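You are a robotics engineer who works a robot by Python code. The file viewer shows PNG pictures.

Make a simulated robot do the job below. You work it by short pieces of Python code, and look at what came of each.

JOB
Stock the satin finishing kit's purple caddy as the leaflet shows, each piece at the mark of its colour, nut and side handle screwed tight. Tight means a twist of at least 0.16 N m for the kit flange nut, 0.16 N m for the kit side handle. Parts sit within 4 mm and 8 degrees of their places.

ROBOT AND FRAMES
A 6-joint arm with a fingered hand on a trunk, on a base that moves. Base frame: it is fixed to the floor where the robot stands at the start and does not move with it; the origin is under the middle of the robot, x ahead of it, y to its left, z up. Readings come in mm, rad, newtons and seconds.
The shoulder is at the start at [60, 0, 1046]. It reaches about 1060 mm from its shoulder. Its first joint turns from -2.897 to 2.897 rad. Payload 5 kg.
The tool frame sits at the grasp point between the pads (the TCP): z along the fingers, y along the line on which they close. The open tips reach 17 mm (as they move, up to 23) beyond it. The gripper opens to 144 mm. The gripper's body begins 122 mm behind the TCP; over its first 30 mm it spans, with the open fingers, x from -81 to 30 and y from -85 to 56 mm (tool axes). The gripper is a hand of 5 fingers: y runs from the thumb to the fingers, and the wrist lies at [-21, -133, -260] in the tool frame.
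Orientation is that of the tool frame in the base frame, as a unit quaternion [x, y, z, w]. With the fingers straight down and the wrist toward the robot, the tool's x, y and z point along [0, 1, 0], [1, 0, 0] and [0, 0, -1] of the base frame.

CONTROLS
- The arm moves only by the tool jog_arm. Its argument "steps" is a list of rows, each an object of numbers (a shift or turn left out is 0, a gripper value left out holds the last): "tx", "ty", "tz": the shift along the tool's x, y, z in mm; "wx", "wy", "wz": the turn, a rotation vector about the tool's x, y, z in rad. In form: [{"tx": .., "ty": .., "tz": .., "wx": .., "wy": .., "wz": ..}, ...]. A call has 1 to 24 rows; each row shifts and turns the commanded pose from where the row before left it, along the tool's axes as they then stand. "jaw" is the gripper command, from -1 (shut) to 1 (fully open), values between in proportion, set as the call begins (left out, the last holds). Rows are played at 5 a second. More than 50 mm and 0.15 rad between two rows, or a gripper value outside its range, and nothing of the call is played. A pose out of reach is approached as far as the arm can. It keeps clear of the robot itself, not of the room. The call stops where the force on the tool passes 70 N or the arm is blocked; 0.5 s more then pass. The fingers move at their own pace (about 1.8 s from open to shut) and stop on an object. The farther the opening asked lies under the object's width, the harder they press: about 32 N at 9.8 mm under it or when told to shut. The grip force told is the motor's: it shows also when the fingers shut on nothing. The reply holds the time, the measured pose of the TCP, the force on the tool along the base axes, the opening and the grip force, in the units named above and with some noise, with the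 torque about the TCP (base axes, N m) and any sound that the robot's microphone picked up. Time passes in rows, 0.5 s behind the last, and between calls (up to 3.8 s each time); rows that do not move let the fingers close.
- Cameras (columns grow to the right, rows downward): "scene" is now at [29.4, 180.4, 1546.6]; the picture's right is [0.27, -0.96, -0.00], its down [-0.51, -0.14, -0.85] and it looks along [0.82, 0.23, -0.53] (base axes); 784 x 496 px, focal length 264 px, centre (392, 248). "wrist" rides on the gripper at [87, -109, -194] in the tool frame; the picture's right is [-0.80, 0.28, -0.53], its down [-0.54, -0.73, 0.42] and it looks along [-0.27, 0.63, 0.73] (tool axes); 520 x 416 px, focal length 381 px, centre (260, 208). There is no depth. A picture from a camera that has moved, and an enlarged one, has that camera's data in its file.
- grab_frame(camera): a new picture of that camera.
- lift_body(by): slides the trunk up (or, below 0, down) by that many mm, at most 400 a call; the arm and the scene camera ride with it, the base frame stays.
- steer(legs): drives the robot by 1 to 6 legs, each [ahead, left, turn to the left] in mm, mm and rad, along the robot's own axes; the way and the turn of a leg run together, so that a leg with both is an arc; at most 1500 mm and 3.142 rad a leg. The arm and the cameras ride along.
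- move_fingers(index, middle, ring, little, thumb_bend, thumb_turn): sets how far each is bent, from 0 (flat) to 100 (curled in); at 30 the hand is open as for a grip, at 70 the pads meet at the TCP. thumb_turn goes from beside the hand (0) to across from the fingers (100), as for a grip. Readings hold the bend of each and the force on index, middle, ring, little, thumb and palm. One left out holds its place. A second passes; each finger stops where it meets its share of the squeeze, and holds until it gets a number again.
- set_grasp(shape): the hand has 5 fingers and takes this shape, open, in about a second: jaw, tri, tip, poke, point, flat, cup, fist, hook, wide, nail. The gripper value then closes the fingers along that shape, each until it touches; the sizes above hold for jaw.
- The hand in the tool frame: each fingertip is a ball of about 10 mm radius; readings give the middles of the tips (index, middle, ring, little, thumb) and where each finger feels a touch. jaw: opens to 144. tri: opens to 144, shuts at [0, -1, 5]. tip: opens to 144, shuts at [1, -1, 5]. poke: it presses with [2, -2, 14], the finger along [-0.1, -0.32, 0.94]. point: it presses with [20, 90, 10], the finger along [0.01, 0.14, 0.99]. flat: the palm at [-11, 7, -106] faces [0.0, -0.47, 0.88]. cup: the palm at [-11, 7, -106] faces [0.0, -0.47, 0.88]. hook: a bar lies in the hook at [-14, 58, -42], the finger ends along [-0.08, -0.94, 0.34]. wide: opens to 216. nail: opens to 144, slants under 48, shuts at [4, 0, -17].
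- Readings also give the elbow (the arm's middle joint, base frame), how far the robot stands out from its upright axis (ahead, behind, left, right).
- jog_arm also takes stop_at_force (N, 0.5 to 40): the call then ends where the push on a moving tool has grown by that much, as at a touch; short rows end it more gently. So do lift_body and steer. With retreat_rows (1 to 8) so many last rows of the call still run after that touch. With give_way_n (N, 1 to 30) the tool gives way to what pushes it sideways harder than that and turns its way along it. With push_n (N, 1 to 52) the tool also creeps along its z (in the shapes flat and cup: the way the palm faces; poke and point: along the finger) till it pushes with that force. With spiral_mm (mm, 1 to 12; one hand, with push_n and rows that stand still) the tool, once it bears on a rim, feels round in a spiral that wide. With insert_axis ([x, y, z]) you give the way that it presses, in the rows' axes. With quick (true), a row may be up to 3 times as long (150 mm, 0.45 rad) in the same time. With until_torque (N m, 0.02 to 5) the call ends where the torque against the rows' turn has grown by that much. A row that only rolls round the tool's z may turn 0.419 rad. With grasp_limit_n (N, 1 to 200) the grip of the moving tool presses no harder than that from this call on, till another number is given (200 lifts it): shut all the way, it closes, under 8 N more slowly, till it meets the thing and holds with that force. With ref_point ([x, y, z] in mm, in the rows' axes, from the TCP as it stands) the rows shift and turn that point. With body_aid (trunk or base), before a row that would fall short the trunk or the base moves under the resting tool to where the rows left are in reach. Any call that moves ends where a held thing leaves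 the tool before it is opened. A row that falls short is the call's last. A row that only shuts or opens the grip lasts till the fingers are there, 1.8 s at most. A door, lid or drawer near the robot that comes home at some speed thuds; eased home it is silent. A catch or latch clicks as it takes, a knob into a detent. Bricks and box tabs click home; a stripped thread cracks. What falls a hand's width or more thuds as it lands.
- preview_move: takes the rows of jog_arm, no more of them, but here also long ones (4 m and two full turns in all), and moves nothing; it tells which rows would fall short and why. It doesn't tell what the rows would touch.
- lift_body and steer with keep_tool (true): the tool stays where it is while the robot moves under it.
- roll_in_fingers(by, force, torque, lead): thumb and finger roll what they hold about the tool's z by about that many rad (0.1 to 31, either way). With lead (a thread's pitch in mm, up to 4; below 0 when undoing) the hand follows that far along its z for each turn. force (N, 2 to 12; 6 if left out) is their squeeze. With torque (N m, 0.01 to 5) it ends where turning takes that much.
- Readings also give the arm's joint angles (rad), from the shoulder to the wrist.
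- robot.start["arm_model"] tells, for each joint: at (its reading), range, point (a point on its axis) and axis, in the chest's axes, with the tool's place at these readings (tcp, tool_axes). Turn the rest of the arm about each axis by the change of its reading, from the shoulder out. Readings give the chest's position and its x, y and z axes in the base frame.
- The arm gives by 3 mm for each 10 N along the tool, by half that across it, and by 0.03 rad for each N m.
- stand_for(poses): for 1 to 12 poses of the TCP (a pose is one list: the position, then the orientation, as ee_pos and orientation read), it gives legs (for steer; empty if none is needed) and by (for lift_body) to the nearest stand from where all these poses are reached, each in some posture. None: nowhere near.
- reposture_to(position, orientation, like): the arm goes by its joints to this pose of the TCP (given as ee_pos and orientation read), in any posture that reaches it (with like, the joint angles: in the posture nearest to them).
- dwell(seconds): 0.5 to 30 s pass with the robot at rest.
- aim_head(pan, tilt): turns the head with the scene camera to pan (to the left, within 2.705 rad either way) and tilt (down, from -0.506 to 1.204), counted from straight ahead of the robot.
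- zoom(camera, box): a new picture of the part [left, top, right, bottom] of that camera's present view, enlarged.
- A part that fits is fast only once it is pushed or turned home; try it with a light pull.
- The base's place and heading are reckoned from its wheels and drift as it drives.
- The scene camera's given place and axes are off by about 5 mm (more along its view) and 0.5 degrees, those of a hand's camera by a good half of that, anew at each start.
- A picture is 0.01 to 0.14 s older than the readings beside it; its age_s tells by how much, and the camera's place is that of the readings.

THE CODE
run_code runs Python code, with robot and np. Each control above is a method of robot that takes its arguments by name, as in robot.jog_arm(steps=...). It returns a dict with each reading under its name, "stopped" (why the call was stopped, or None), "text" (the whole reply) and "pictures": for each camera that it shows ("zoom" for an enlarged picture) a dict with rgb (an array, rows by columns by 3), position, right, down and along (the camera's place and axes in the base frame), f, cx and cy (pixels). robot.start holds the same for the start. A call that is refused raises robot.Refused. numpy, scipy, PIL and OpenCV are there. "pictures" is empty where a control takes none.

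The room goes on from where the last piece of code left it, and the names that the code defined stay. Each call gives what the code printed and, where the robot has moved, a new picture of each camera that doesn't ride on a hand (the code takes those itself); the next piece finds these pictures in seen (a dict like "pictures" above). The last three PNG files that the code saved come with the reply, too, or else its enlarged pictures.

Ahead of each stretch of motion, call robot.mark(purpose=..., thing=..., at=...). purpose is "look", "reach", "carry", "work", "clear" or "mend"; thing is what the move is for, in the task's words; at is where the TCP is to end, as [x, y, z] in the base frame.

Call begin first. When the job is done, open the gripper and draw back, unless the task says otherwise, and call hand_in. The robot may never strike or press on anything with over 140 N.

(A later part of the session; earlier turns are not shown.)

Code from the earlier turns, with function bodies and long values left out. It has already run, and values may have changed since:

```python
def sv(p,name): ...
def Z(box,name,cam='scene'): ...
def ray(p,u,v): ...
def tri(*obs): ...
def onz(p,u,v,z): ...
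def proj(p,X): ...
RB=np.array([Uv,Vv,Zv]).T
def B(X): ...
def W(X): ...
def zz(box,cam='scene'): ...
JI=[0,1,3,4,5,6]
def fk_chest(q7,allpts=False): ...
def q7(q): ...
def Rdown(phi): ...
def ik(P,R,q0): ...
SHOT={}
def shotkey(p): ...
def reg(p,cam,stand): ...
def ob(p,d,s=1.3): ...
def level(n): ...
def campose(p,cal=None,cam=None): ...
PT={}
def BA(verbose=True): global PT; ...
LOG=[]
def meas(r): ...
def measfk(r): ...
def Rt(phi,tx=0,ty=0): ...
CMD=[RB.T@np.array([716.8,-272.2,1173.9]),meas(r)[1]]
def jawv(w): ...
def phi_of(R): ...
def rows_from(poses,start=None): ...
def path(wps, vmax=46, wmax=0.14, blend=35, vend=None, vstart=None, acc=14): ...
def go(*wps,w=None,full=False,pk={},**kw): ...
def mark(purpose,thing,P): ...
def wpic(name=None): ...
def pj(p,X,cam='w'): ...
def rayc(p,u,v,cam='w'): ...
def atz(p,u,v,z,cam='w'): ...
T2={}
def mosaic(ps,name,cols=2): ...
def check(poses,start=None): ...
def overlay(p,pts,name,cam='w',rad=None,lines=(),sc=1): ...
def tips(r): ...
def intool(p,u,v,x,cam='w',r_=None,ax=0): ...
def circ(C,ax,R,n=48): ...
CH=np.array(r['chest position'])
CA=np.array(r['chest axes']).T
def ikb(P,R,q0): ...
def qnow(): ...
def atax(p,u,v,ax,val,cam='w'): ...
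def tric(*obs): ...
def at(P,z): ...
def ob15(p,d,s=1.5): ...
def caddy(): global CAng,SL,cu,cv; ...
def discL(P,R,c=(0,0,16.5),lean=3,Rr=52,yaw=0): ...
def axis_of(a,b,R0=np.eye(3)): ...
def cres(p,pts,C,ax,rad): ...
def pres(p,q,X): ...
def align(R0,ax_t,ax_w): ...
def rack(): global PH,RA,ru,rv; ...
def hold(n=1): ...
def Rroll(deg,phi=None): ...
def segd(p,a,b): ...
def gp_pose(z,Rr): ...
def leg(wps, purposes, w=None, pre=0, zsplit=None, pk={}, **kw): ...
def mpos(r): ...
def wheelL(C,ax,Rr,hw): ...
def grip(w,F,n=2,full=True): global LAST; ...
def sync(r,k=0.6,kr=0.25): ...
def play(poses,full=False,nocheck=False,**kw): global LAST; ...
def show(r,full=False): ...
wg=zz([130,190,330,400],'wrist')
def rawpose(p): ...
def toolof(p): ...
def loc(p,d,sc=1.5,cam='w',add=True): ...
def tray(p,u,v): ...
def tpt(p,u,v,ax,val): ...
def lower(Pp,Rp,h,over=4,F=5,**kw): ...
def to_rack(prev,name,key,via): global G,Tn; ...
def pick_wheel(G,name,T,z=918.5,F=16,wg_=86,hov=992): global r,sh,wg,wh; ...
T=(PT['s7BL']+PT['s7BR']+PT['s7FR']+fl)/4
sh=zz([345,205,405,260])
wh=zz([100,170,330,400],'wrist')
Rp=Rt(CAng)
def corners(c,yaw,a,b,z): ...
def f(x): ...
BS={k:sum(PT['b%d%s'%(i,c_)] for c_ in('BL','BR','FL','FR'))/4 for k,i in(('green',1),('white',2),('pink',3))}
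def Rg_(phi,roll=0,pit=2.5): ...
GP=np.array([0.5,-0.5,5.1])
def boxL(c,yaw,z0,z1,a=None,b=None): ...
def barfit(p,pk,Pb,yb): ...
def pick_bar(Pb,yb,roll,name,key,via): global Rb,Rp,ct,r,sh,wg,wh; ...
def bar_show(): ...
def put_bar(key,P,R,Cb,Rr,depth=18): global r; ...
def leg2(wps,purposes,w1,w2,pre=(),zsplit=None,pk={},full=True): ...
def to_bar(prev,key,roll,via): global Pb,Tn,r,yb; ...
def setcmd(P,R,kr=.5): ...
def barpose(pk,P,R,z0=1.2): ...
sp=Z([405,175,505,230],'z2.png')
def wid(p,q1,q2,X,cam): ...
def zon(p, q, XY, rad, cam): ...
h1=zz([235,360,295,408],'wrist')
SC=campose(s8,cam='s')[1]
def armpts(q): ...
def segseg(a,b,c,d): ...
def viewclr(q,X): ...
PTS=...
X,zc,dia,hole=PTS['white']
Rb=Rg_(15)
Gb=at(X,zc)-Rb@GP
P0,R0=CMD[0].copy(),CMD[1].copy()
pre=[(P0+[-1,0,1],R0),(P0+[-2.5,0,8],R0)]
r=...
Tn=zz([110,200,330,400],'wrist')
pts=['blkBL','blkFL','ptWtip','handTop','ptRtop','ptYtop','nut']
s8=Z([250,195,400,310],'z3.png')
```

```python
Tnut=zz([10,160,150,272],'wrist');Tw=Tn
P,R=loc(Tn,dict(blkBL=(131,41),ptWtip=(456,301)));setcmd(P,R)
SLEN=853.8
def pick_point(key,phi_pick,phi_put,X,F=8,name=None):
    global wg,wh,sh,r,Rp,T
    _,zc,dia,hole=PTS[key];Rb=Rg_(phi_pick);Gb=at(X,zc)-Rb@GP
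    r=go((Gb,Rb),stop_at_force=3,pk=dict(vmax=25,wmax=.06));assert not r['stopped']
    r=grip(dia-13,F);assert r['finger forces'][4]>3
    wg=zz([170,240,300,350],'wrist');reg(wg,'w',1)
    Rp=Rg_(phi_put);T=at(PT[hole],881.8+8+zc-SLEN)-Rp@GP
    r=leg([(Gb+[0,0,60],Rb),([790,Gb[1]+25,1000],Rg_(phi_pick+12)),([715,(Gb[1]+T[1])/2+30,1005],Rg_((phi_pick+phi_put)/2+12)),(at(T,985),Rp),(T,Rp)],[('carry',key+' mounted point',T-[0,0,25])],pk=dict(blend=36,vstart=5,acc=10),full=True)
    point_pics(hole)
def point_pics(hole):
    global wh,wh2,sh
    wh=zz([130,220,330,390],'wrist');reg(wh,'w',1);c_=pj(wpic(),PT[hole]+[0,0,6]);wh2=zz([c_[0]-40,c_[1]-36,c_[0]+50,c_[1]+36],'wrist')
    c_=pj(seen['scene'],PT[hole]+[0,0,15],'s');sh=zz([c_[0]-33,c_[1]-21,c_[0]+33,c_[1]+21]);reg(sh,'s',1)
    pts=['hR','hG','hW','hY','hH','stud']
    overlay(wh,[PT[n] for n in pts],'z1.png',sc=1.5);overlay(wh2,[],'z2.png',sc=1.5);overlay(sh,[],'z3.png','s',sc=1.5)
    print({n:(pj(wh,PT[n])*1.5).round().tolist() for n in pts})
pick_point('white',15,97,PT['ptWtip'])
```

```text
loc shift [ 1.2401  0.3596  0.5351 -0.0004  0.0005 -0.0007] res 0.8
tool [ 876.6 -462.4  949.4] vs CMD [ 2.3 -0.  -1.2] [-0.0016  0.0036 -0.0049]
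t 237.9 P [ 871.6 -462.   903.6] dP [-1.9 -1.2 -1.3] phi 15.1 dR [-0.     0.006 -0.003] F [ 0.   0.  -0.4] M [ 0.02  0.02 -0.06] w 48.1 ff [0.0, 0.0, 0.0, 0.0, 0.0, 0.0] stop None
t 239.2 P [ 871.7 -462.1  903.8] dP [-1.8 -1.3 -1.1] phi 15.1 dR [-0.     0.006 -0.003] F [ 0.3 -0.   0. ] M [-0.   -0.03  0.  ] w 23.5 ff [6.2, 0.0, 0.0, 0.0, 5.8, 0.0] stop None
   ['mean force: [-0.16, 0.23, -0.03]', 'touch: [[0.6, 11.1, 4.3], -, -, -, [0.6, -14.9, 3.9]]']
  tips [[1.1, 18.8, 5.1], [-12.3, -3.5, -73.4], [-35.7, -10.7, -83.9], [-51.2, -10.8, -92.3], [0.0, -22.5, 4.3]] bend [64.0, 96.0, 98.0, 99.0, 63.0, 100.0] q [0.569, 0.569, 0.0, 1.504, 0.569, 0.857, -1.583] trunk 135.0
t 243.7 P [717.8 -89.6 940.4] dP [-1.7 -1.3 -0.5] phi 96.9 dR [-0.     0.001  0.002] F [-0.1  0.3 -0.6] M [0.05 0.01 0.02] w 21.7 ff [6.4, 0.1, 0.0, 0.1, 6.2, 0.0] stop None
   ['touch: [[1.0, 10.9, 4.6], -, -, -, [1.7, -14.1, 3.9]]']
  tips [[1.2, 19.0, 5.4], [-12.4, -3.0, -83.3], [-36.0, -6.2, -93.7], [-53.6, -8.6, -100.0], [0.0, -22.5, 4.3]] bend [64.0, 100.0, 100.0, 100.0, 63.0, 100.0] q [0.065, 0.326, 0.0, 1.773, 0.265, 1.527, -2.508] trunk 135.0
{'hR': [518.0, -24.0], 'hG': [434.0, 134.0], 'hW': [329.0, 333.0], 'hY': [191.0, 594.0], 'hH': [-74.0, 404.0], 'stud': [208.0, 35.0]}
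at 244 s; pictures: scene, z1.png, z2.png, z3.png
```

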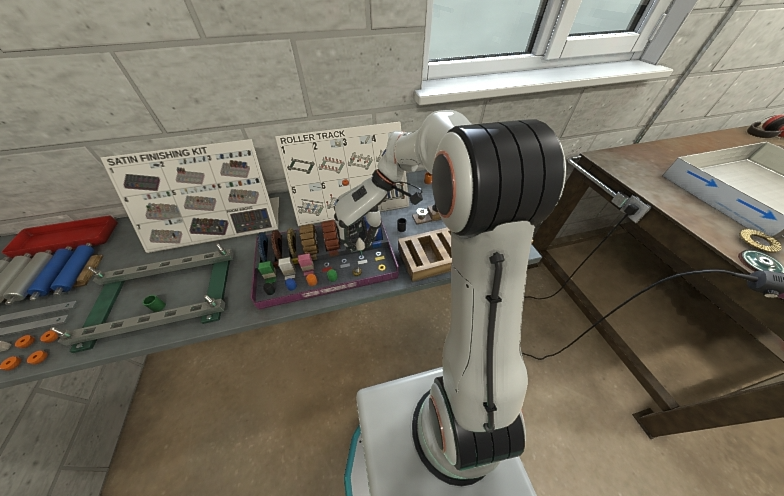

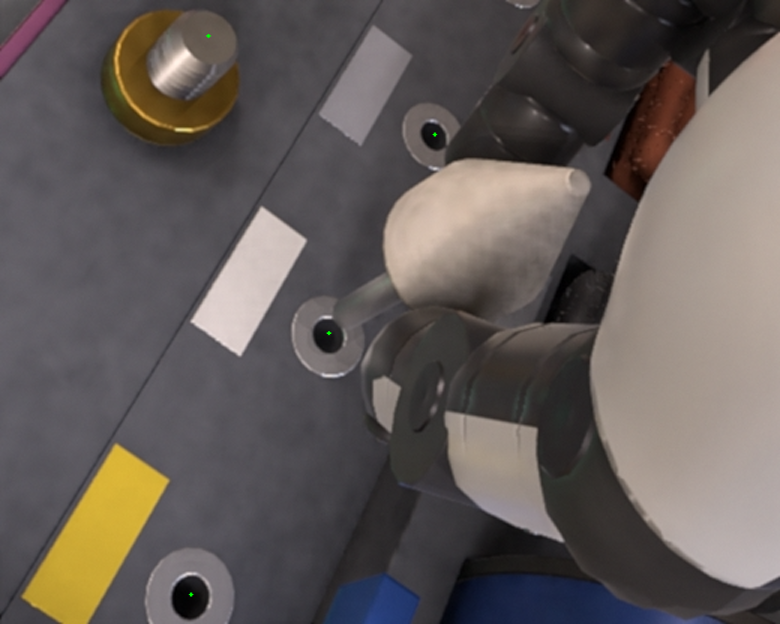

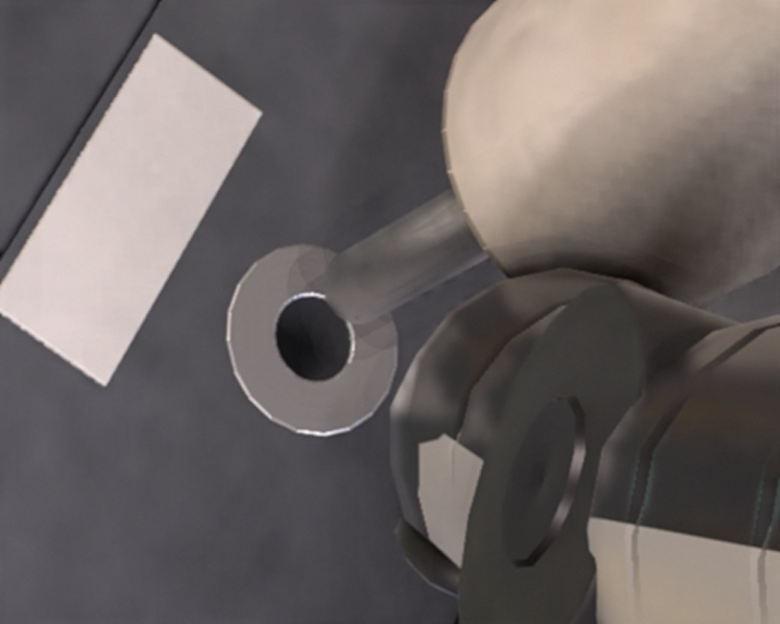

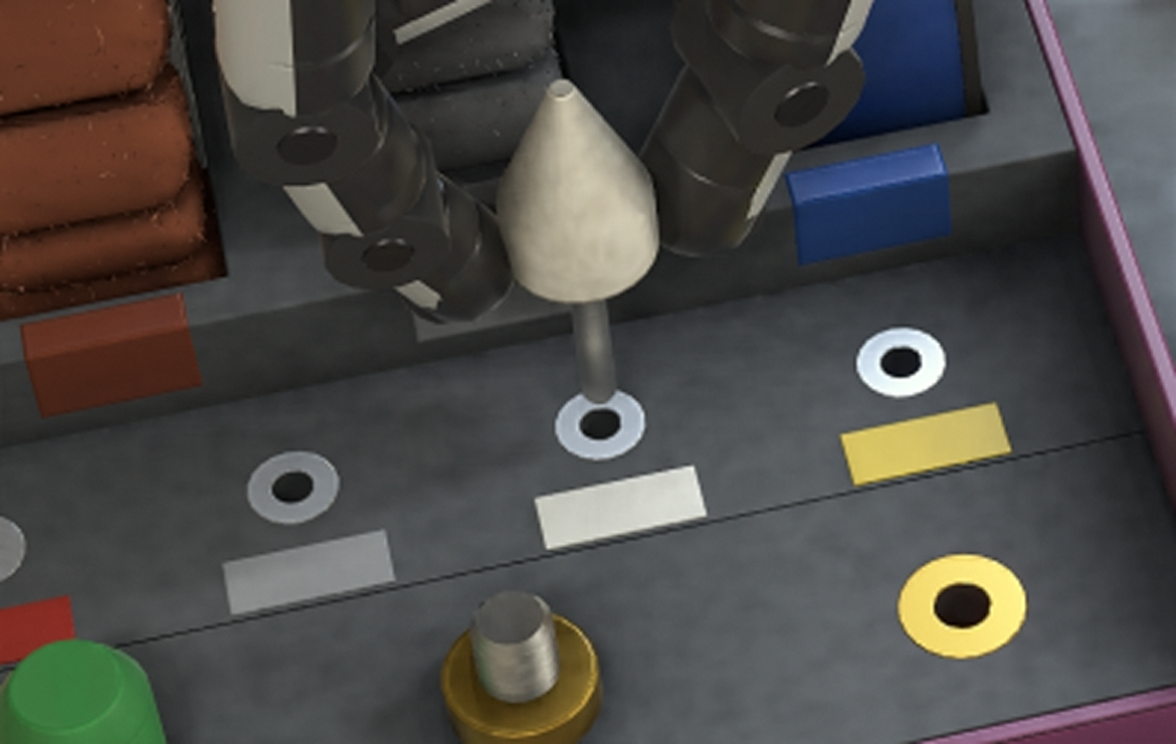

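```python
ob(wh2,dict(hW=(314/1.5,338/1.5)),1.5)
P,R=loc(wh,dict(hG=(433,135),hW=(328,336),hY=(190,597),stud=(207,38)))
loc(sh,dict(hG=(293,486),hW=(600,424),hY=(900,361),hH=(962,605),stud=(512,617)),1.5,'s')
def tr15(*o): return tric(*[(p,u/1.5,v/1.5) for p,u,v in o])
def trf(*obs):
    A_=np.zeros((3,3));b=np.zeros(3);rs=[rayc(p,u/1.5,v/1.5,SHOT[shotkey(p)][0]) for p,u,v in obs]
    for o,d in rs:
        M=np.eye(3)-np.outer(d,d);A_+=M;b+=M@o
    x=np.linalg.solve(A_,b);print('  tri',x.round(2),[round(float(np.linalg.norm(np.cross(x-o,d))),2) for o,d in rs]);return x
tip=trf((wh2,352,286),(sh,598,390));top=trf((wh,577,182),(sh,560,89));H=trf((wh2,314,338),(sh,600,424))
a=(top-tip)/np.linalg.norm(top-tip);print('axis',a,np.linalg.norm(top-tip),'offset',H-tip,'tip in tool',R.T@(tip-P))
```

```text
loc shift [-0.0028 -0.4051  0.2614  0.0001  0.0001  0.0004] res 0.6
tool [720.6 -88.2 939.9] vs CMD [ 2.1  0.9 -0.7] [-0.001   0.0001  0.0018]
loc shift [-0.047   0.0729 -0.0746 -0.      0.0001  0.0002] res 0.5
  tri [716.53 -89.06 893.69] [0.15, 0.15]
  tri [716.76 -89.97 969.57] [0.15, 0.15]
  tri [719.1  -88.59 881.64] [0.08, 0.08]
axis [ 0.00306294 -0.01188393  0.99992469] 75.88833930475295 offset [  2.57467682   0.47402988 -12.05557552] tip in tool [ 4.09229442 -2.48179494 46.17985261]
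at 244 s; pictures: none, as the robot has not moved
```

```python
def put_stem(P,R,tip,a,H,depth=17,F=2.5,k=0.8):
    global r
    CMD[:]=[P.copy(),R.copy()];D=align(np.eye(3),a*k+np.array([0,0,1-k]),[0,0,1]);Rp=D@R
    def ps(z): return (at(H,z)+D@(P-tip),Rp)
    r=play([ps(max(tip[2]-5,H[2]+4)),ps(H[2]+2),ps(H[2]-2),ps(H[2]-depth)],stop_at_force=F,full=True);return r
r=put_stem(P,R,tip,a,H)
point_pics('hW')
```

```text
t 245.3 P [721.5 -88.3 911.3] dP [-1.5 -1.1  0.4] phi 96.9 dR [ 0.001 -0.004 -0.001] F [ 0.6 -0.4 -0.6] M [-0.03  0.01 -0.05] w 21.7 ff [6.3, 0.0, 0.0, 0.1, 6.1, 0.1] stop None
   ['touch: [[-0.2, 10.1, 4.9], -, -, -, [1.8, -13.8, 4.3]]']
  tips [[1.2, 19.0, 5.4], [-12.4, -3.0, -83.3], [-36.0, -6.2, -93.7], [-53.6, -8.6, -100.0], [0.0, -22.5, 4.3]] bend [64.0, 100.0, 100.0, 100.0, 63.0, 100.0] q [0.058, 0.365, 0.0, 1.792, 0.298, 1.457, -2.515] trunk 135.0
{'hR': [583.0, -82.0], 'hG': [500.0, 83.0], 'hW': [393.0, 293.0], 'hY': [251.0, 575.0], 'hH': [-40.0, 363.0], 'stud': [265.0, -34.0]}
at 245 s; pictures: scene, z1.png, z2.png, z3.png
```

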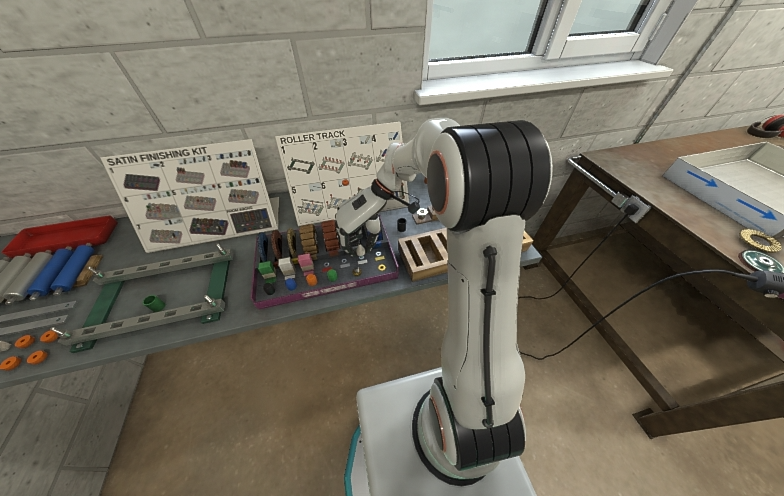

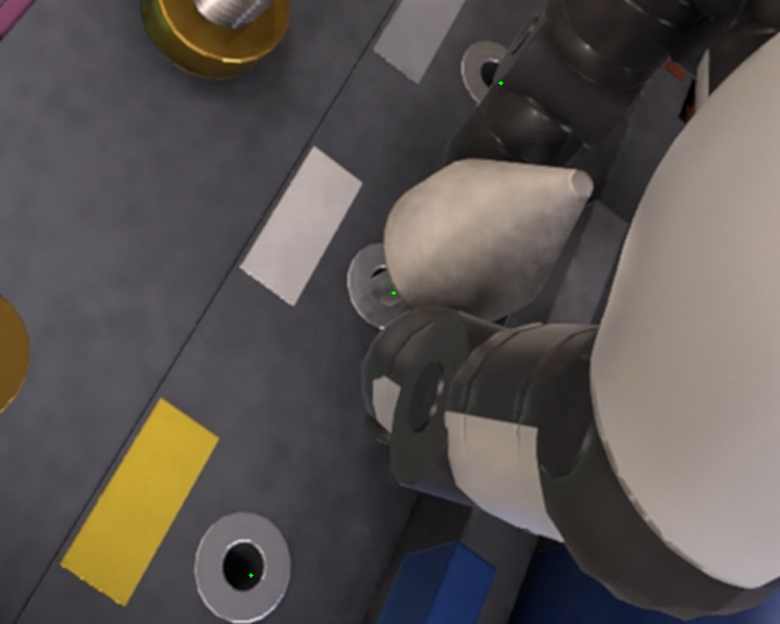

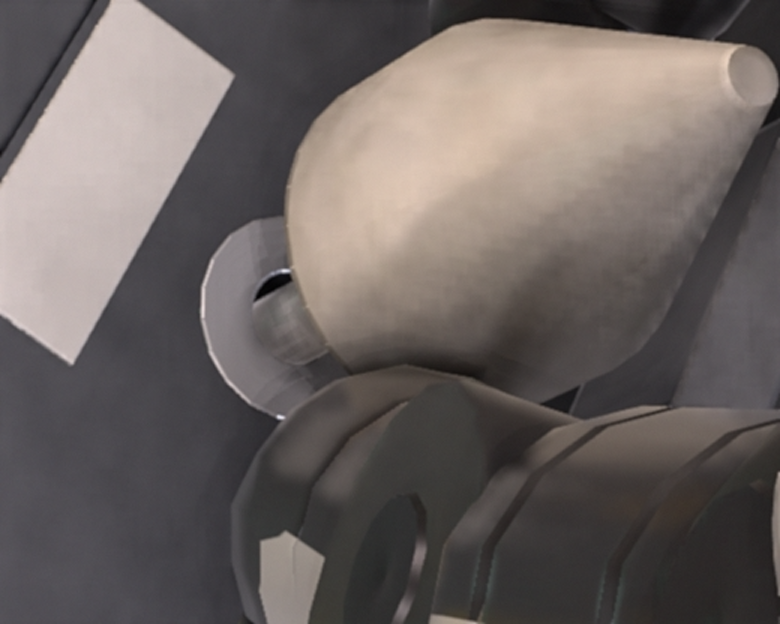

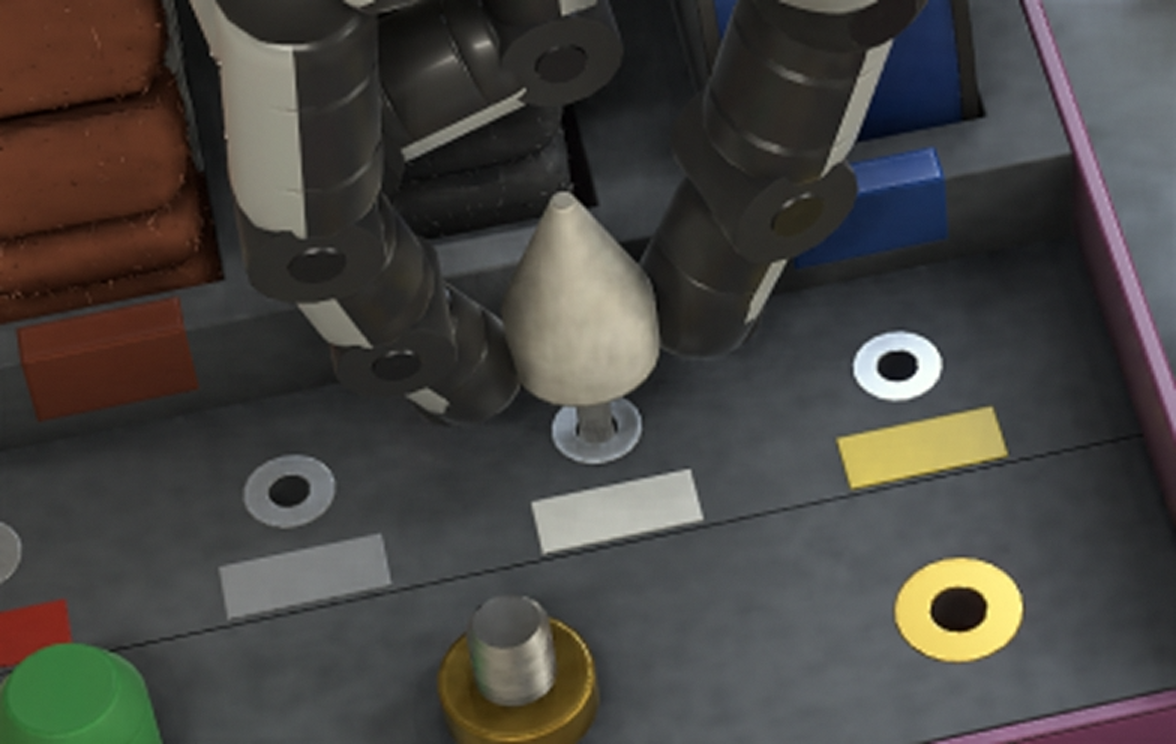

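```python
r=play([(CMD[0]+[0,0,-10],CMD[1])],stop_at_force=2.5,full=True)
print('tip z',meas(r)[0][2]-46.2)
def to_point(prev,w_rel,key,phi,hov=948):
    global Tn,r,X
    X,zc,dia,hole=PTS[key];Rb=Rg_(phi);Gb=at(X,zc)-Rb@GP;P0,R0=CMD[0].copy(),CMD[1].copy();ph0=phi_of(R0)
    pre=[(P0+[0,0,.5],R0),(P0+[0,0,6],R0)]
    r=leg2([(at(P0,985),R0),([735,(P0[1]+Gb[1])/2,1010],Rg_((ph0+phi)/2)),(at(Gb,1000)+[-25,0,0],Rb),(at(Gb,hov),Rb)],[('clear',prev,at(P0,985)),('reach',key+' mounted point',Gb)],w_rel,dia+18,pre=pre,zsplit=970,pk=dict(blend=45,vstart=15))
    Tn=zz([60,170,330,400],'wrist');reg(Tn,'w',1)
    pts=['blkBL','blkFL','blkFR','ptRtop','ptYtop','ptGc','ptYst','ptGst','handTop']
    overlay(Tn,[PT[n] for n in pts],'z2.png',lines=[circ(X,[0,0,1],dia/2)],sc=1.5);print({n:(pj(Tn,PT[n])*1.5).round().tolist() for n in pts})
    s8=Z([300,225,400,295],'z3.png')
to_point('white mounted point',36,'yellow',12)
```

```text
t 246.4 P [719.9 -89.7 903.8] dP [-3.1 -2.5  2.9] phi 97.0 dR [ 0.002 -0.006 -0.003] F [ 0.6 -0.6  1.2] M [-0.02 -0.04  0.01] w 21.7 ff [6.4, 0.0, 0.4, 0.0, 6.3, 0.1] stop stopped in row 1: the force on the tool changed by as much as was asked; the commanded pose now lies on the row's line, as far along as the tool got
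   ['touch: [[1.2, 11.3, 4.9], -, [-48.6, 23.7, -43.3], -, [2.0, -13.6, 4.2]]']
  tips [[1.2, 19.0, 5.4], [-12.4, -3.0, -83.3], [-36.0, -6.2, -93.7], [-53.6, -8.6, -100.0], [0.0, -22.5, 4.3]] bend [64.0, 100.0, 100.0, 100.0, 63.0, 100.0] q [0.059, 0.374, 0.0, 1.801, 0.307, 1.442, -2.522] trunk 135.0
tip z 857.5999999999999
t 248.9 P [ 722.2 -119.9  988.4] dP [-2.4 -1.8  0.1] phi 91.6 dR [ 0.002 -0.002 -0.005] F [-0.5 -0.6 -0.2] M [-0.01  0.03  0.  ] w 36.5 ff [0.1, 0.0, 0.0, 0.0, 0.0, 0.0] stop None
t 252.2 P [ 875.6 -564.6  948.6] dP [-0.8 -3.4  0.6] phi 11.9 dR [-0.002 -0.001  0.001] F [-0.2  0.8  0.5] M [-0.   -0.03  0.  ] w 36.5 ff [0.1, 0.0, 0.0, 0.1, 0.0, 0.0] stop None
  tips [[-0.6, 29.0, 7.0], [-12.4, -5.7, -67.7], [-35.2, -9.6, -78.6], [-52.0, -10.9, -87.9], [-0.2, -29.0, 3.7]] bend [59.0, 93.0, 95.0, 96.0, 60.0, 100.0] q [0.688, 0.688, 0.0, 1.201, 0.405, 1.061, -1.534] trunk 135.0
{'blkBL': [-83.0, -140.0], 'blkFL': [-268.0, -47.0], 'blkFR': [584.0, 638.0], 'ptRtop': [326.0, 219.0], 'ptYtop': [500.0, 339.0], 'ptGc': [611.0, 481.0], 'ptYst': [415.0, 391.0], 'ptGst': [552.0, 503.0], 'handTop': [-15.0, -267.0]}
at 252 s; pictures: scene, z2.png, z3.png
```

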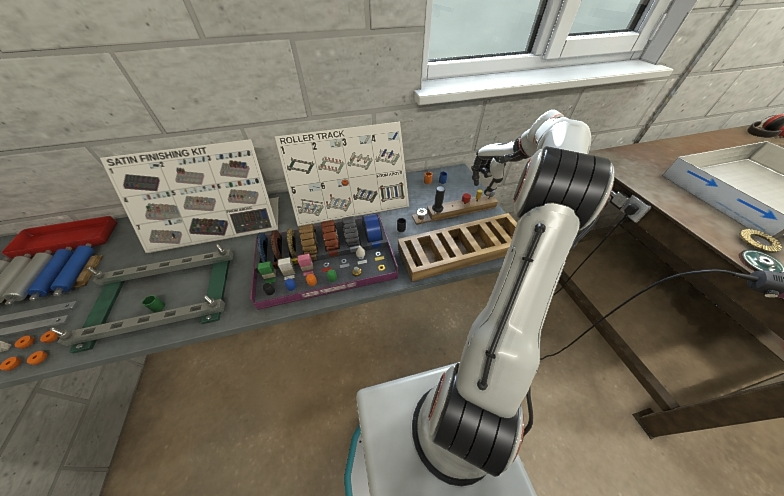

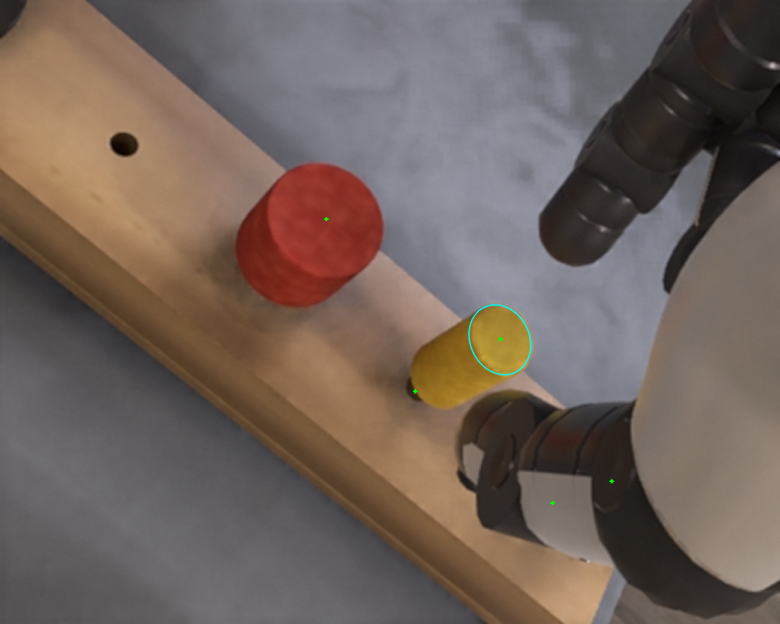

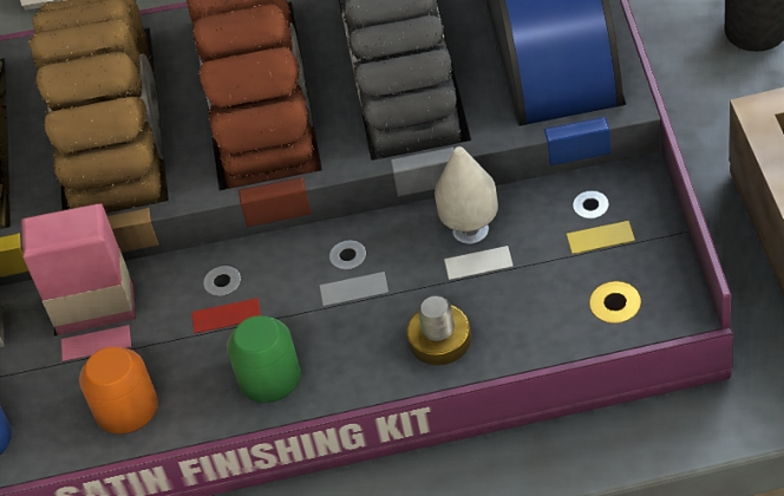

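```python
P,R=loc(Tn,dict(ptRtop=(325.5,220),ptYtop=(500.5,341)),add=False);print(P,R.T@(at(X,915)-P))
Pw,Rw=toolof(wg);c_=Pw+Rw@GP
overlay(wg,[PT['ptWtip'],c_+[0,0,35]],'z1.png',lines=[circ(c_,[0,0,1],13.6),circ(at(PT['ptWtip'],899.8),[0,0,1],13.6)],sc=1.5);print(Pw,c_)
print('block hole',atz(Tn,124/1.5,144/1.5,880.6))
```

```text
loc shift [-0.0781 -0.323   0.2585  0.0002 -0.      0.    ] res 0.2
tool [ 877.5 -564.4  947.6] vs CMD [ 1.5 -1.2 -0.8] [-0.003  -0.0021 -0.0009]
[ 877.45521555 -564.35865358  947.58639629] [ 3.920897   -2.13081477 32.51294905]
[ 873.44122039 -460.66350528  904.14496722] [ 873.03843589 -460.22373746  899.03083299]
block hole [ 874.4 -460.4  880.6]
at 252 s; pictures: z1.png
```

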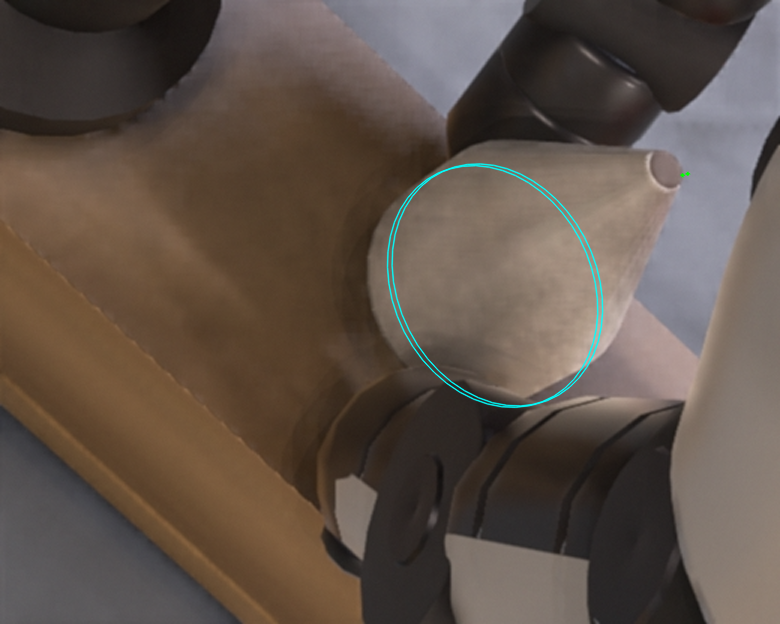

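```python
setcmd(P,R);SLEN=858.5
def descend(key,phi,X):
    global r,wg,Gb,Rb
    _,zc,dia,hole=PTS[key];Rb=Rg_(phi);Gb=at(X,zc)-Rb@GP
    r=go((Gb,Rb),stop_at_force=3,pk=dict(vmax=25,wmax=.06));assert not r['stopped']
    wg=zz([200,230,320,330],'wrist');reg(wg,'w',1);P,R=toolof(wg);c_=P+R@GP
    overlay(wg,[c_+[0,0,X[2]-zc]],'z1.png',lines=[circ(c_+[0,0,X[2]-zc],[0,0,1],dia/2)],sc=1.5)
descend('yellow',12,X)
```

```text
t 254.3 P [ 872.8 -561.3  922.3] dP [-3.7 -0.2  2.2] phi 11.9 dR [-0.001  0.001  0.001] F [ 0.2 -0.4 -1. ] M [-0.04 -0.02  0.  ] w 36.5 ff [0.0, 0.0, 0.0, 0.1, 0.1, 0.0] stop None
at 254 s; pictures: scene, z1.png
```

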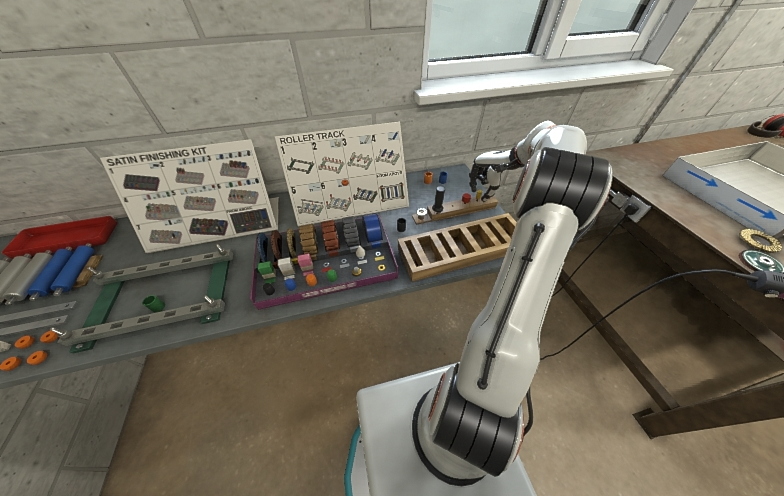

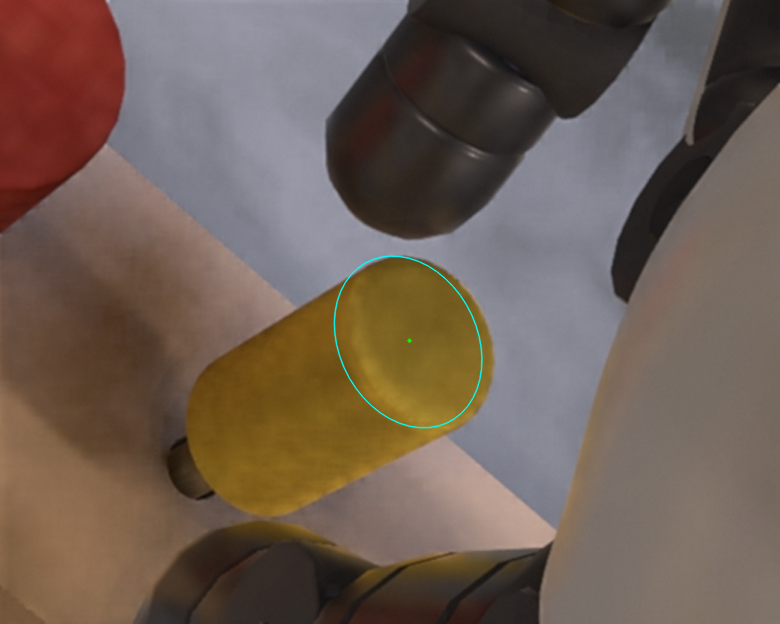

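```python
def carry_point(key,phi_pick,phi_put,F=8):
    global r,Rp,T
    _,zc,dia,hole=PTS[key]
    r=grip(max(dia-13,0),F);assert r['finger forces'][4]>3
    Rp=Rg_(phi_put);T=at(PT[hole],881.8+9+zc-SLEN)-Rp@GP
    r=leg([(Gb+[0,0,58],Rb),([790,Gb[1]+25,1012],Rg_(phi_pick+12)),([712,(Gb[1]+T[1])/2+30,1020],Rg_((phi_pick+phi_put)/2+12)),(at(T,1015),Rp),(T,Rp)],[('carry',key+' mounted point',T-[0,0,30])],pk=dict(blend=36,vstart=5,acc=10),full=True)
    point_pics(hole)
carry_point('yellow',12,100)
```

```text
t 255.8 P [ 873.9 -559.9  922.2] dP [-2.5  1.2  2.1] phi 11.9 dR [-0.001  0.001  0.001] F [0.9 0.2 0.2] M [-0.03 -0.01  0.01] w 14.8 ff [7.4, 0.1, 0.0, 0.0, 7.6, 0.0] stop None
   ['mean force: [0.04, -0.05, 0.1]', 'touch: [[0.1, 7.1, 5.5], -, -, -, [0.2, -10.1, 3.6]]']
  tips [[0.7, 13.9, 4.9], [-11.9, -6.2, -76.7], [-35.3, -9.6, -86.8], [-50.4, -8.9, -95.6], [-0.1, -18.9, 4.1]] bend [67.0, 97.0, 99.0, 100.0, 65.0, 100.0] q [0.684, 0.696, 0.0, 1.253, 0.452, 1.005, -1.562] trunk 135.0
t 260.5 P [ 715.9 -141.4  954.1] dP [-3.9  0.9  1.7] phi 100.1 dR [-0.004  0.001 -0.002] F [0.7 0.3 0.3] M [-0.01  0.03 -0.01] w 14.9 ff [7.1, 0.1, 0.1, 0.0, 7.4, 0.1] stop None
   ['touch: [[-0.9, 7.3, 4.7], -, -, -, [0.2, -9.8, 2.9]]']
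  tips [[0.7, 13.9, 4.9], [-11.4, -2.5, -83.5], [-35.5, -7.5, -92.7], [-52.1, -7.8, -99.7], [-0.1, -18.9, 4.1]] bend [67.0, 100.0, 100.0, 100.0, 65.0, 100.0] q [0.155, 0.344, 0.0, 1.714, 0.15, 1.677, -2.642] trunk 135.0
{'hR': [585.0, -94.0], 'hG': [510.0, 29.0], 'hW': [418.0, 179.0], 'hY': [303.0, 370.0], 'hH': [94.0, 192.0], 'stud': [329.0, -84.0]}
at 261 s; pictures: scene, z1.png, z2.png, z3.png
```

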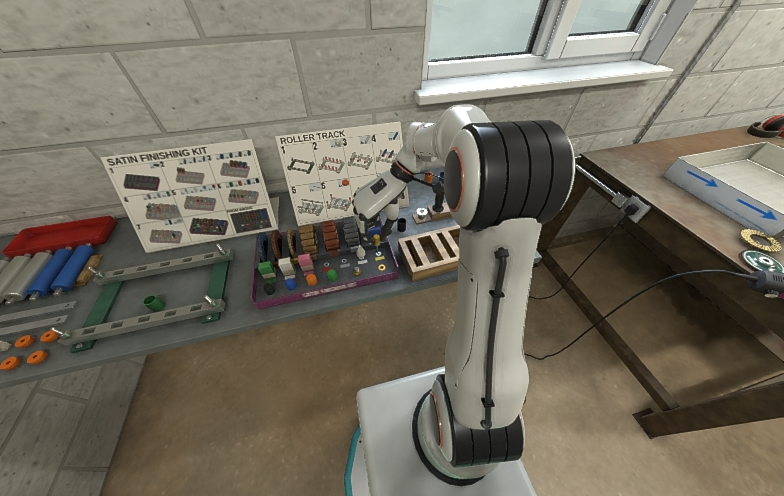

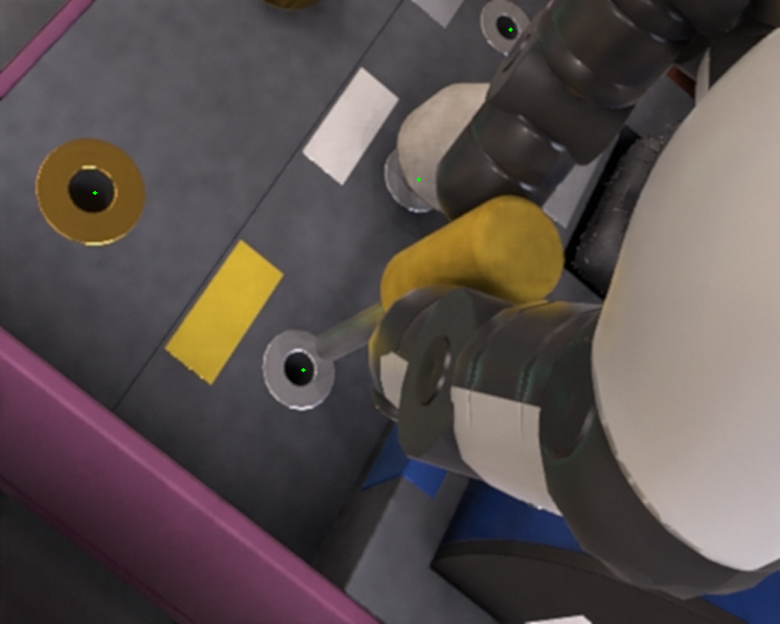

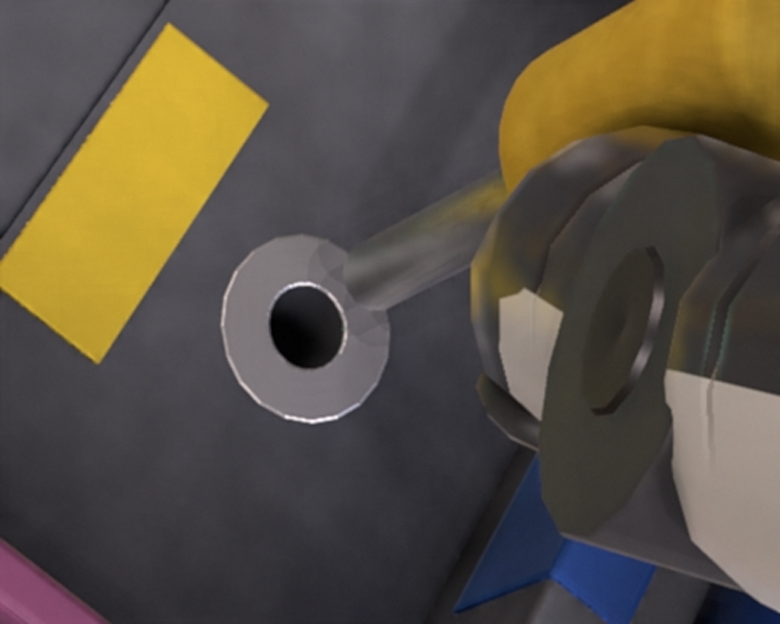

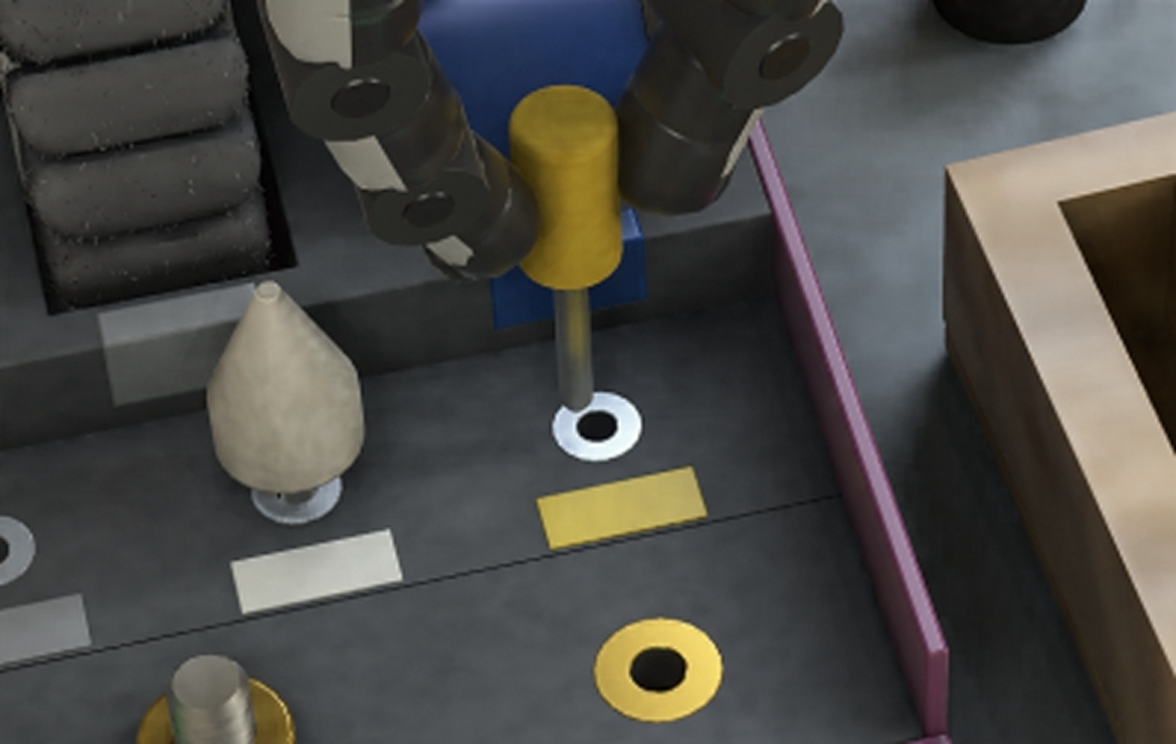

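```python
P,R=loc(wh,dict(hG=(506,26),hY=(299,369),hH=(91,190)))
loc(sh,dict(hY=(596,426),hH=(658,669),hW=(296,490),stud=(210,680)),1.5,'s')
tip=trf((wh2,371,277),(sh,576,398));top=trf((wh,523,248),(sh,563,122));H=trf((wh2,307,325),(sh,596,426))
a=(top-tip)/np.linalg.norm(top-tip);print('axis',a,np.linalg.norm(top-tip),'offset',H-tip,'tip in tool',R.T@(tip-P))
assert np.linalg.norm((H-tip)[:2])<6 and a[2]>.997
r=put_stem(P,R,tip,a,H,depth=26);print('tip z',meas(r)[0][2]-(P-tip)[2])
point_pics('hY')
```

```text
loc shift [ 0.5836  0.3196  0.18   -0.0005  0.0006  0.0002] res 0.7
tool [ 719.1 -139.8  953.4] vs CMD [1.7 1.9 0. ] [-0.0019  0.0022 -0.0003]
loc shift [-0.1101  0.1852 -0.7499  0.0002  0.0002  0.0002] res 1.1
  tri [ 719.94 -139.47  889.63] [0.06, 0.06]
  tri [ 721.12 -140.66  959.21] [0.26, 0.26]
  tri [ 719.33 -142.55  881.72] [0.0, 0.0]
axis [ 0.01702794 -0.01702416  0.99971007] 69.59362574175961 offset [-0.6066335  -3.07803708 -7.91547685] tip in tool [-1.05820225 -2.80268177 63.74835895]
t 262.9 P [ 714.2 -144.5  920.9] dP [-3.4 -2.5  1.4] phi 100.1 dR [-0.002 -0.001 -0.001] F [ 0.4 -0.4 -0.4] M [-0.02 -0.02  0.  ] w 15.1 ff [7.2, 0.1, 0.0, 0.0, 7.7, 0.0] stop stopped in row 4: the force on the tool changed by as much as was asked; the commanded pose now lies on the row's line, as far along as the tool got
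   ['touch: [[-0.8, 8.3, 5.7], -, -, -, [0.3, -10.4, 4.0]]']
  tips [[0.7, 13.9, 4.9], [-11.4, -2.5, -83.5], [-35.5, -7.5, -92.7], [-52.1, -7.8, -99.7], [-0.1, -18.9, 4.1]] bend [67.0, 100.0, 100.0, 100.0, 65.0, 100.0] q [0.155, 0.363, 0.0, 1.768, 0.19, 1.581, -2.653] trunk 135.0
tip z 857.0880164587084
{'hR': [670.0, -156.0], 'hG': [598.0, -31.0], 'hW': [508.0, 124.0], 'hY': [394.0, 324.0], 'hH': [172.0, 128.0], 'stud': [418.0, -162.0]}
at 263 s; pictures: scene, z1.png, z2.png, z3.png
```

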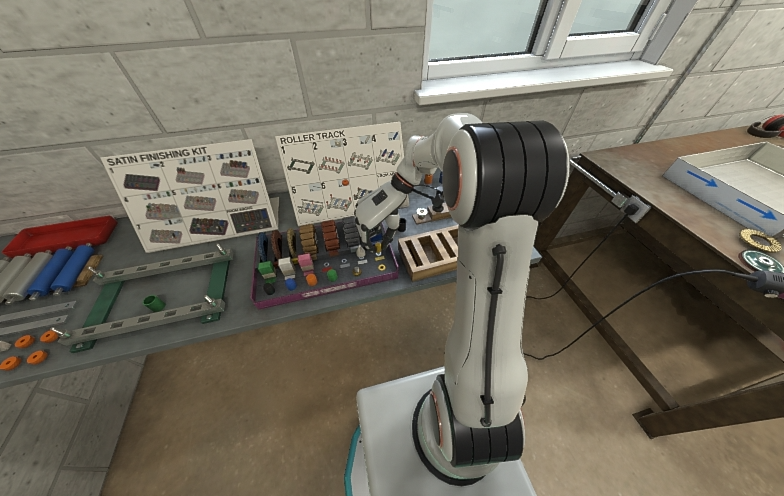

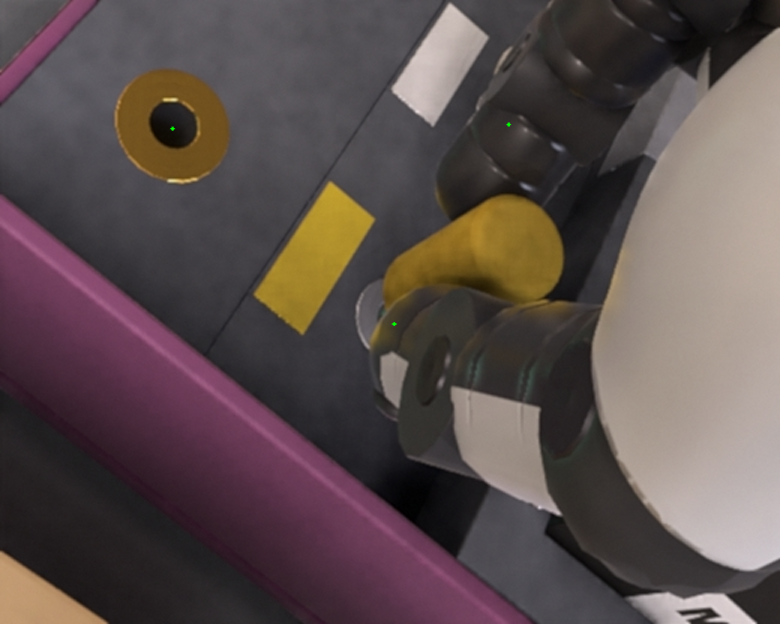

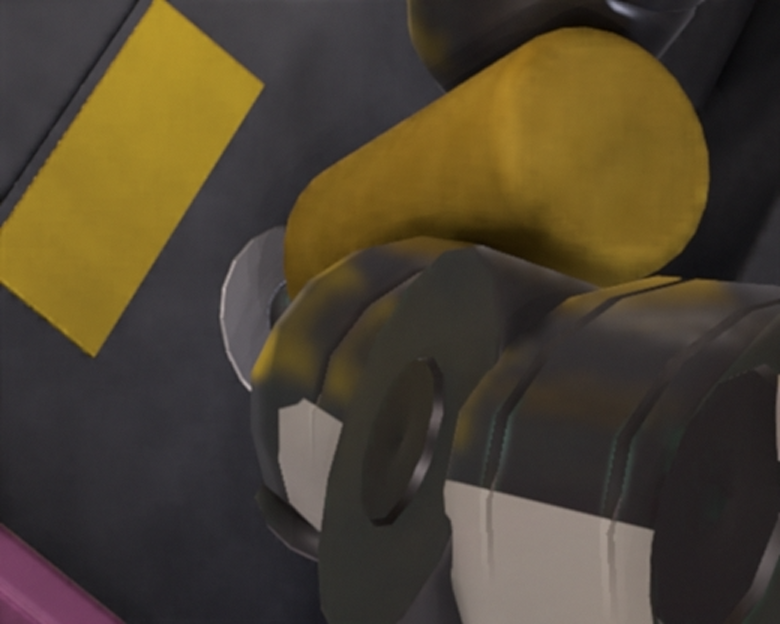

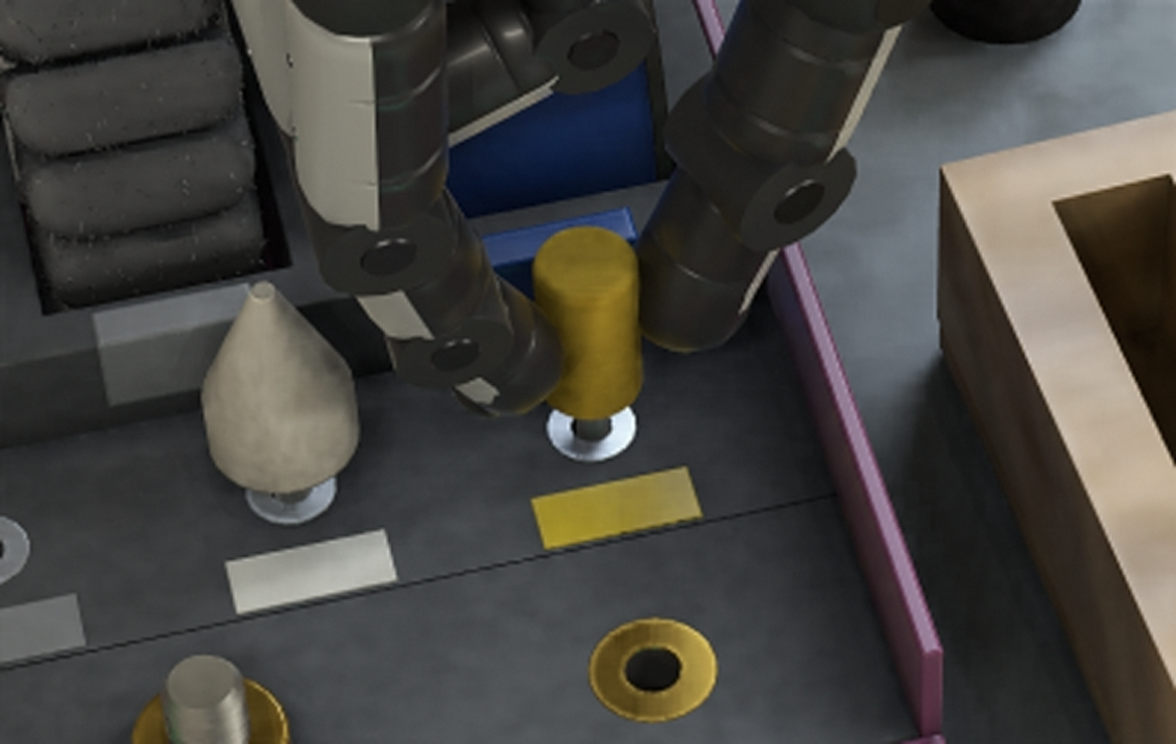

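```python
to_point('yellow mounted point',25,'grey',5)
```

```text
t 265.2 P [ 716.5 -151.2  982.2] dP [-1.6 -1.9 -0.1] phi 98.8 dR [-0.    -0.004 -0.004] F [ 0.2 -0.1 -0.1] M [-0.01  0.03 -0.02] w 25.6 ff [0.0, 0.0, 0.0, 0.1, 0.0, 0.1] stop None
t 269.0 P [ 872.7 -611.9  949.7] dP [-4.  -1.1  1.7] phi 5.1 dR [ 0.    -0.002 -0.002] F [-0.2  0.4  0.1] M [ 0.01 -0.03  0.01] w 46.7 ff [0.0, 0.0, 0.1, 0.0, 0.0, 0.0] stop None
  tips [[-0.4, 34.2, 6.3], [-12.5, -5.0, -67.1], [-34.1, -9.4, -77.2], [-51.9, -12.5, -88.5], [-0.1, -34.2, 4.4]] bend [56.0, 93.0, 95.0, 96.0, 57.0, 100.0] q [0.73, 0.737, 0.0, 1.117, 0.37, 1.04, -1.424] trunk 135.0
{'blkBL': [-335.0, -232.0], 'blkFL': [-553.0, -124.0], 'blkFR': [468.0, 515.0], 'ptRtop': [149.0, 114.0], 'ptYtop': [344.0, 222.0], 'ptGc': [479.0, 357.0], 'ptYst': [275.0, 288.0], 'ptGst': [429.0, 387.0], 'handTop': [-333.0, -409.0]}
at 269 s; pictures: scene, z2.png, z3.png
```

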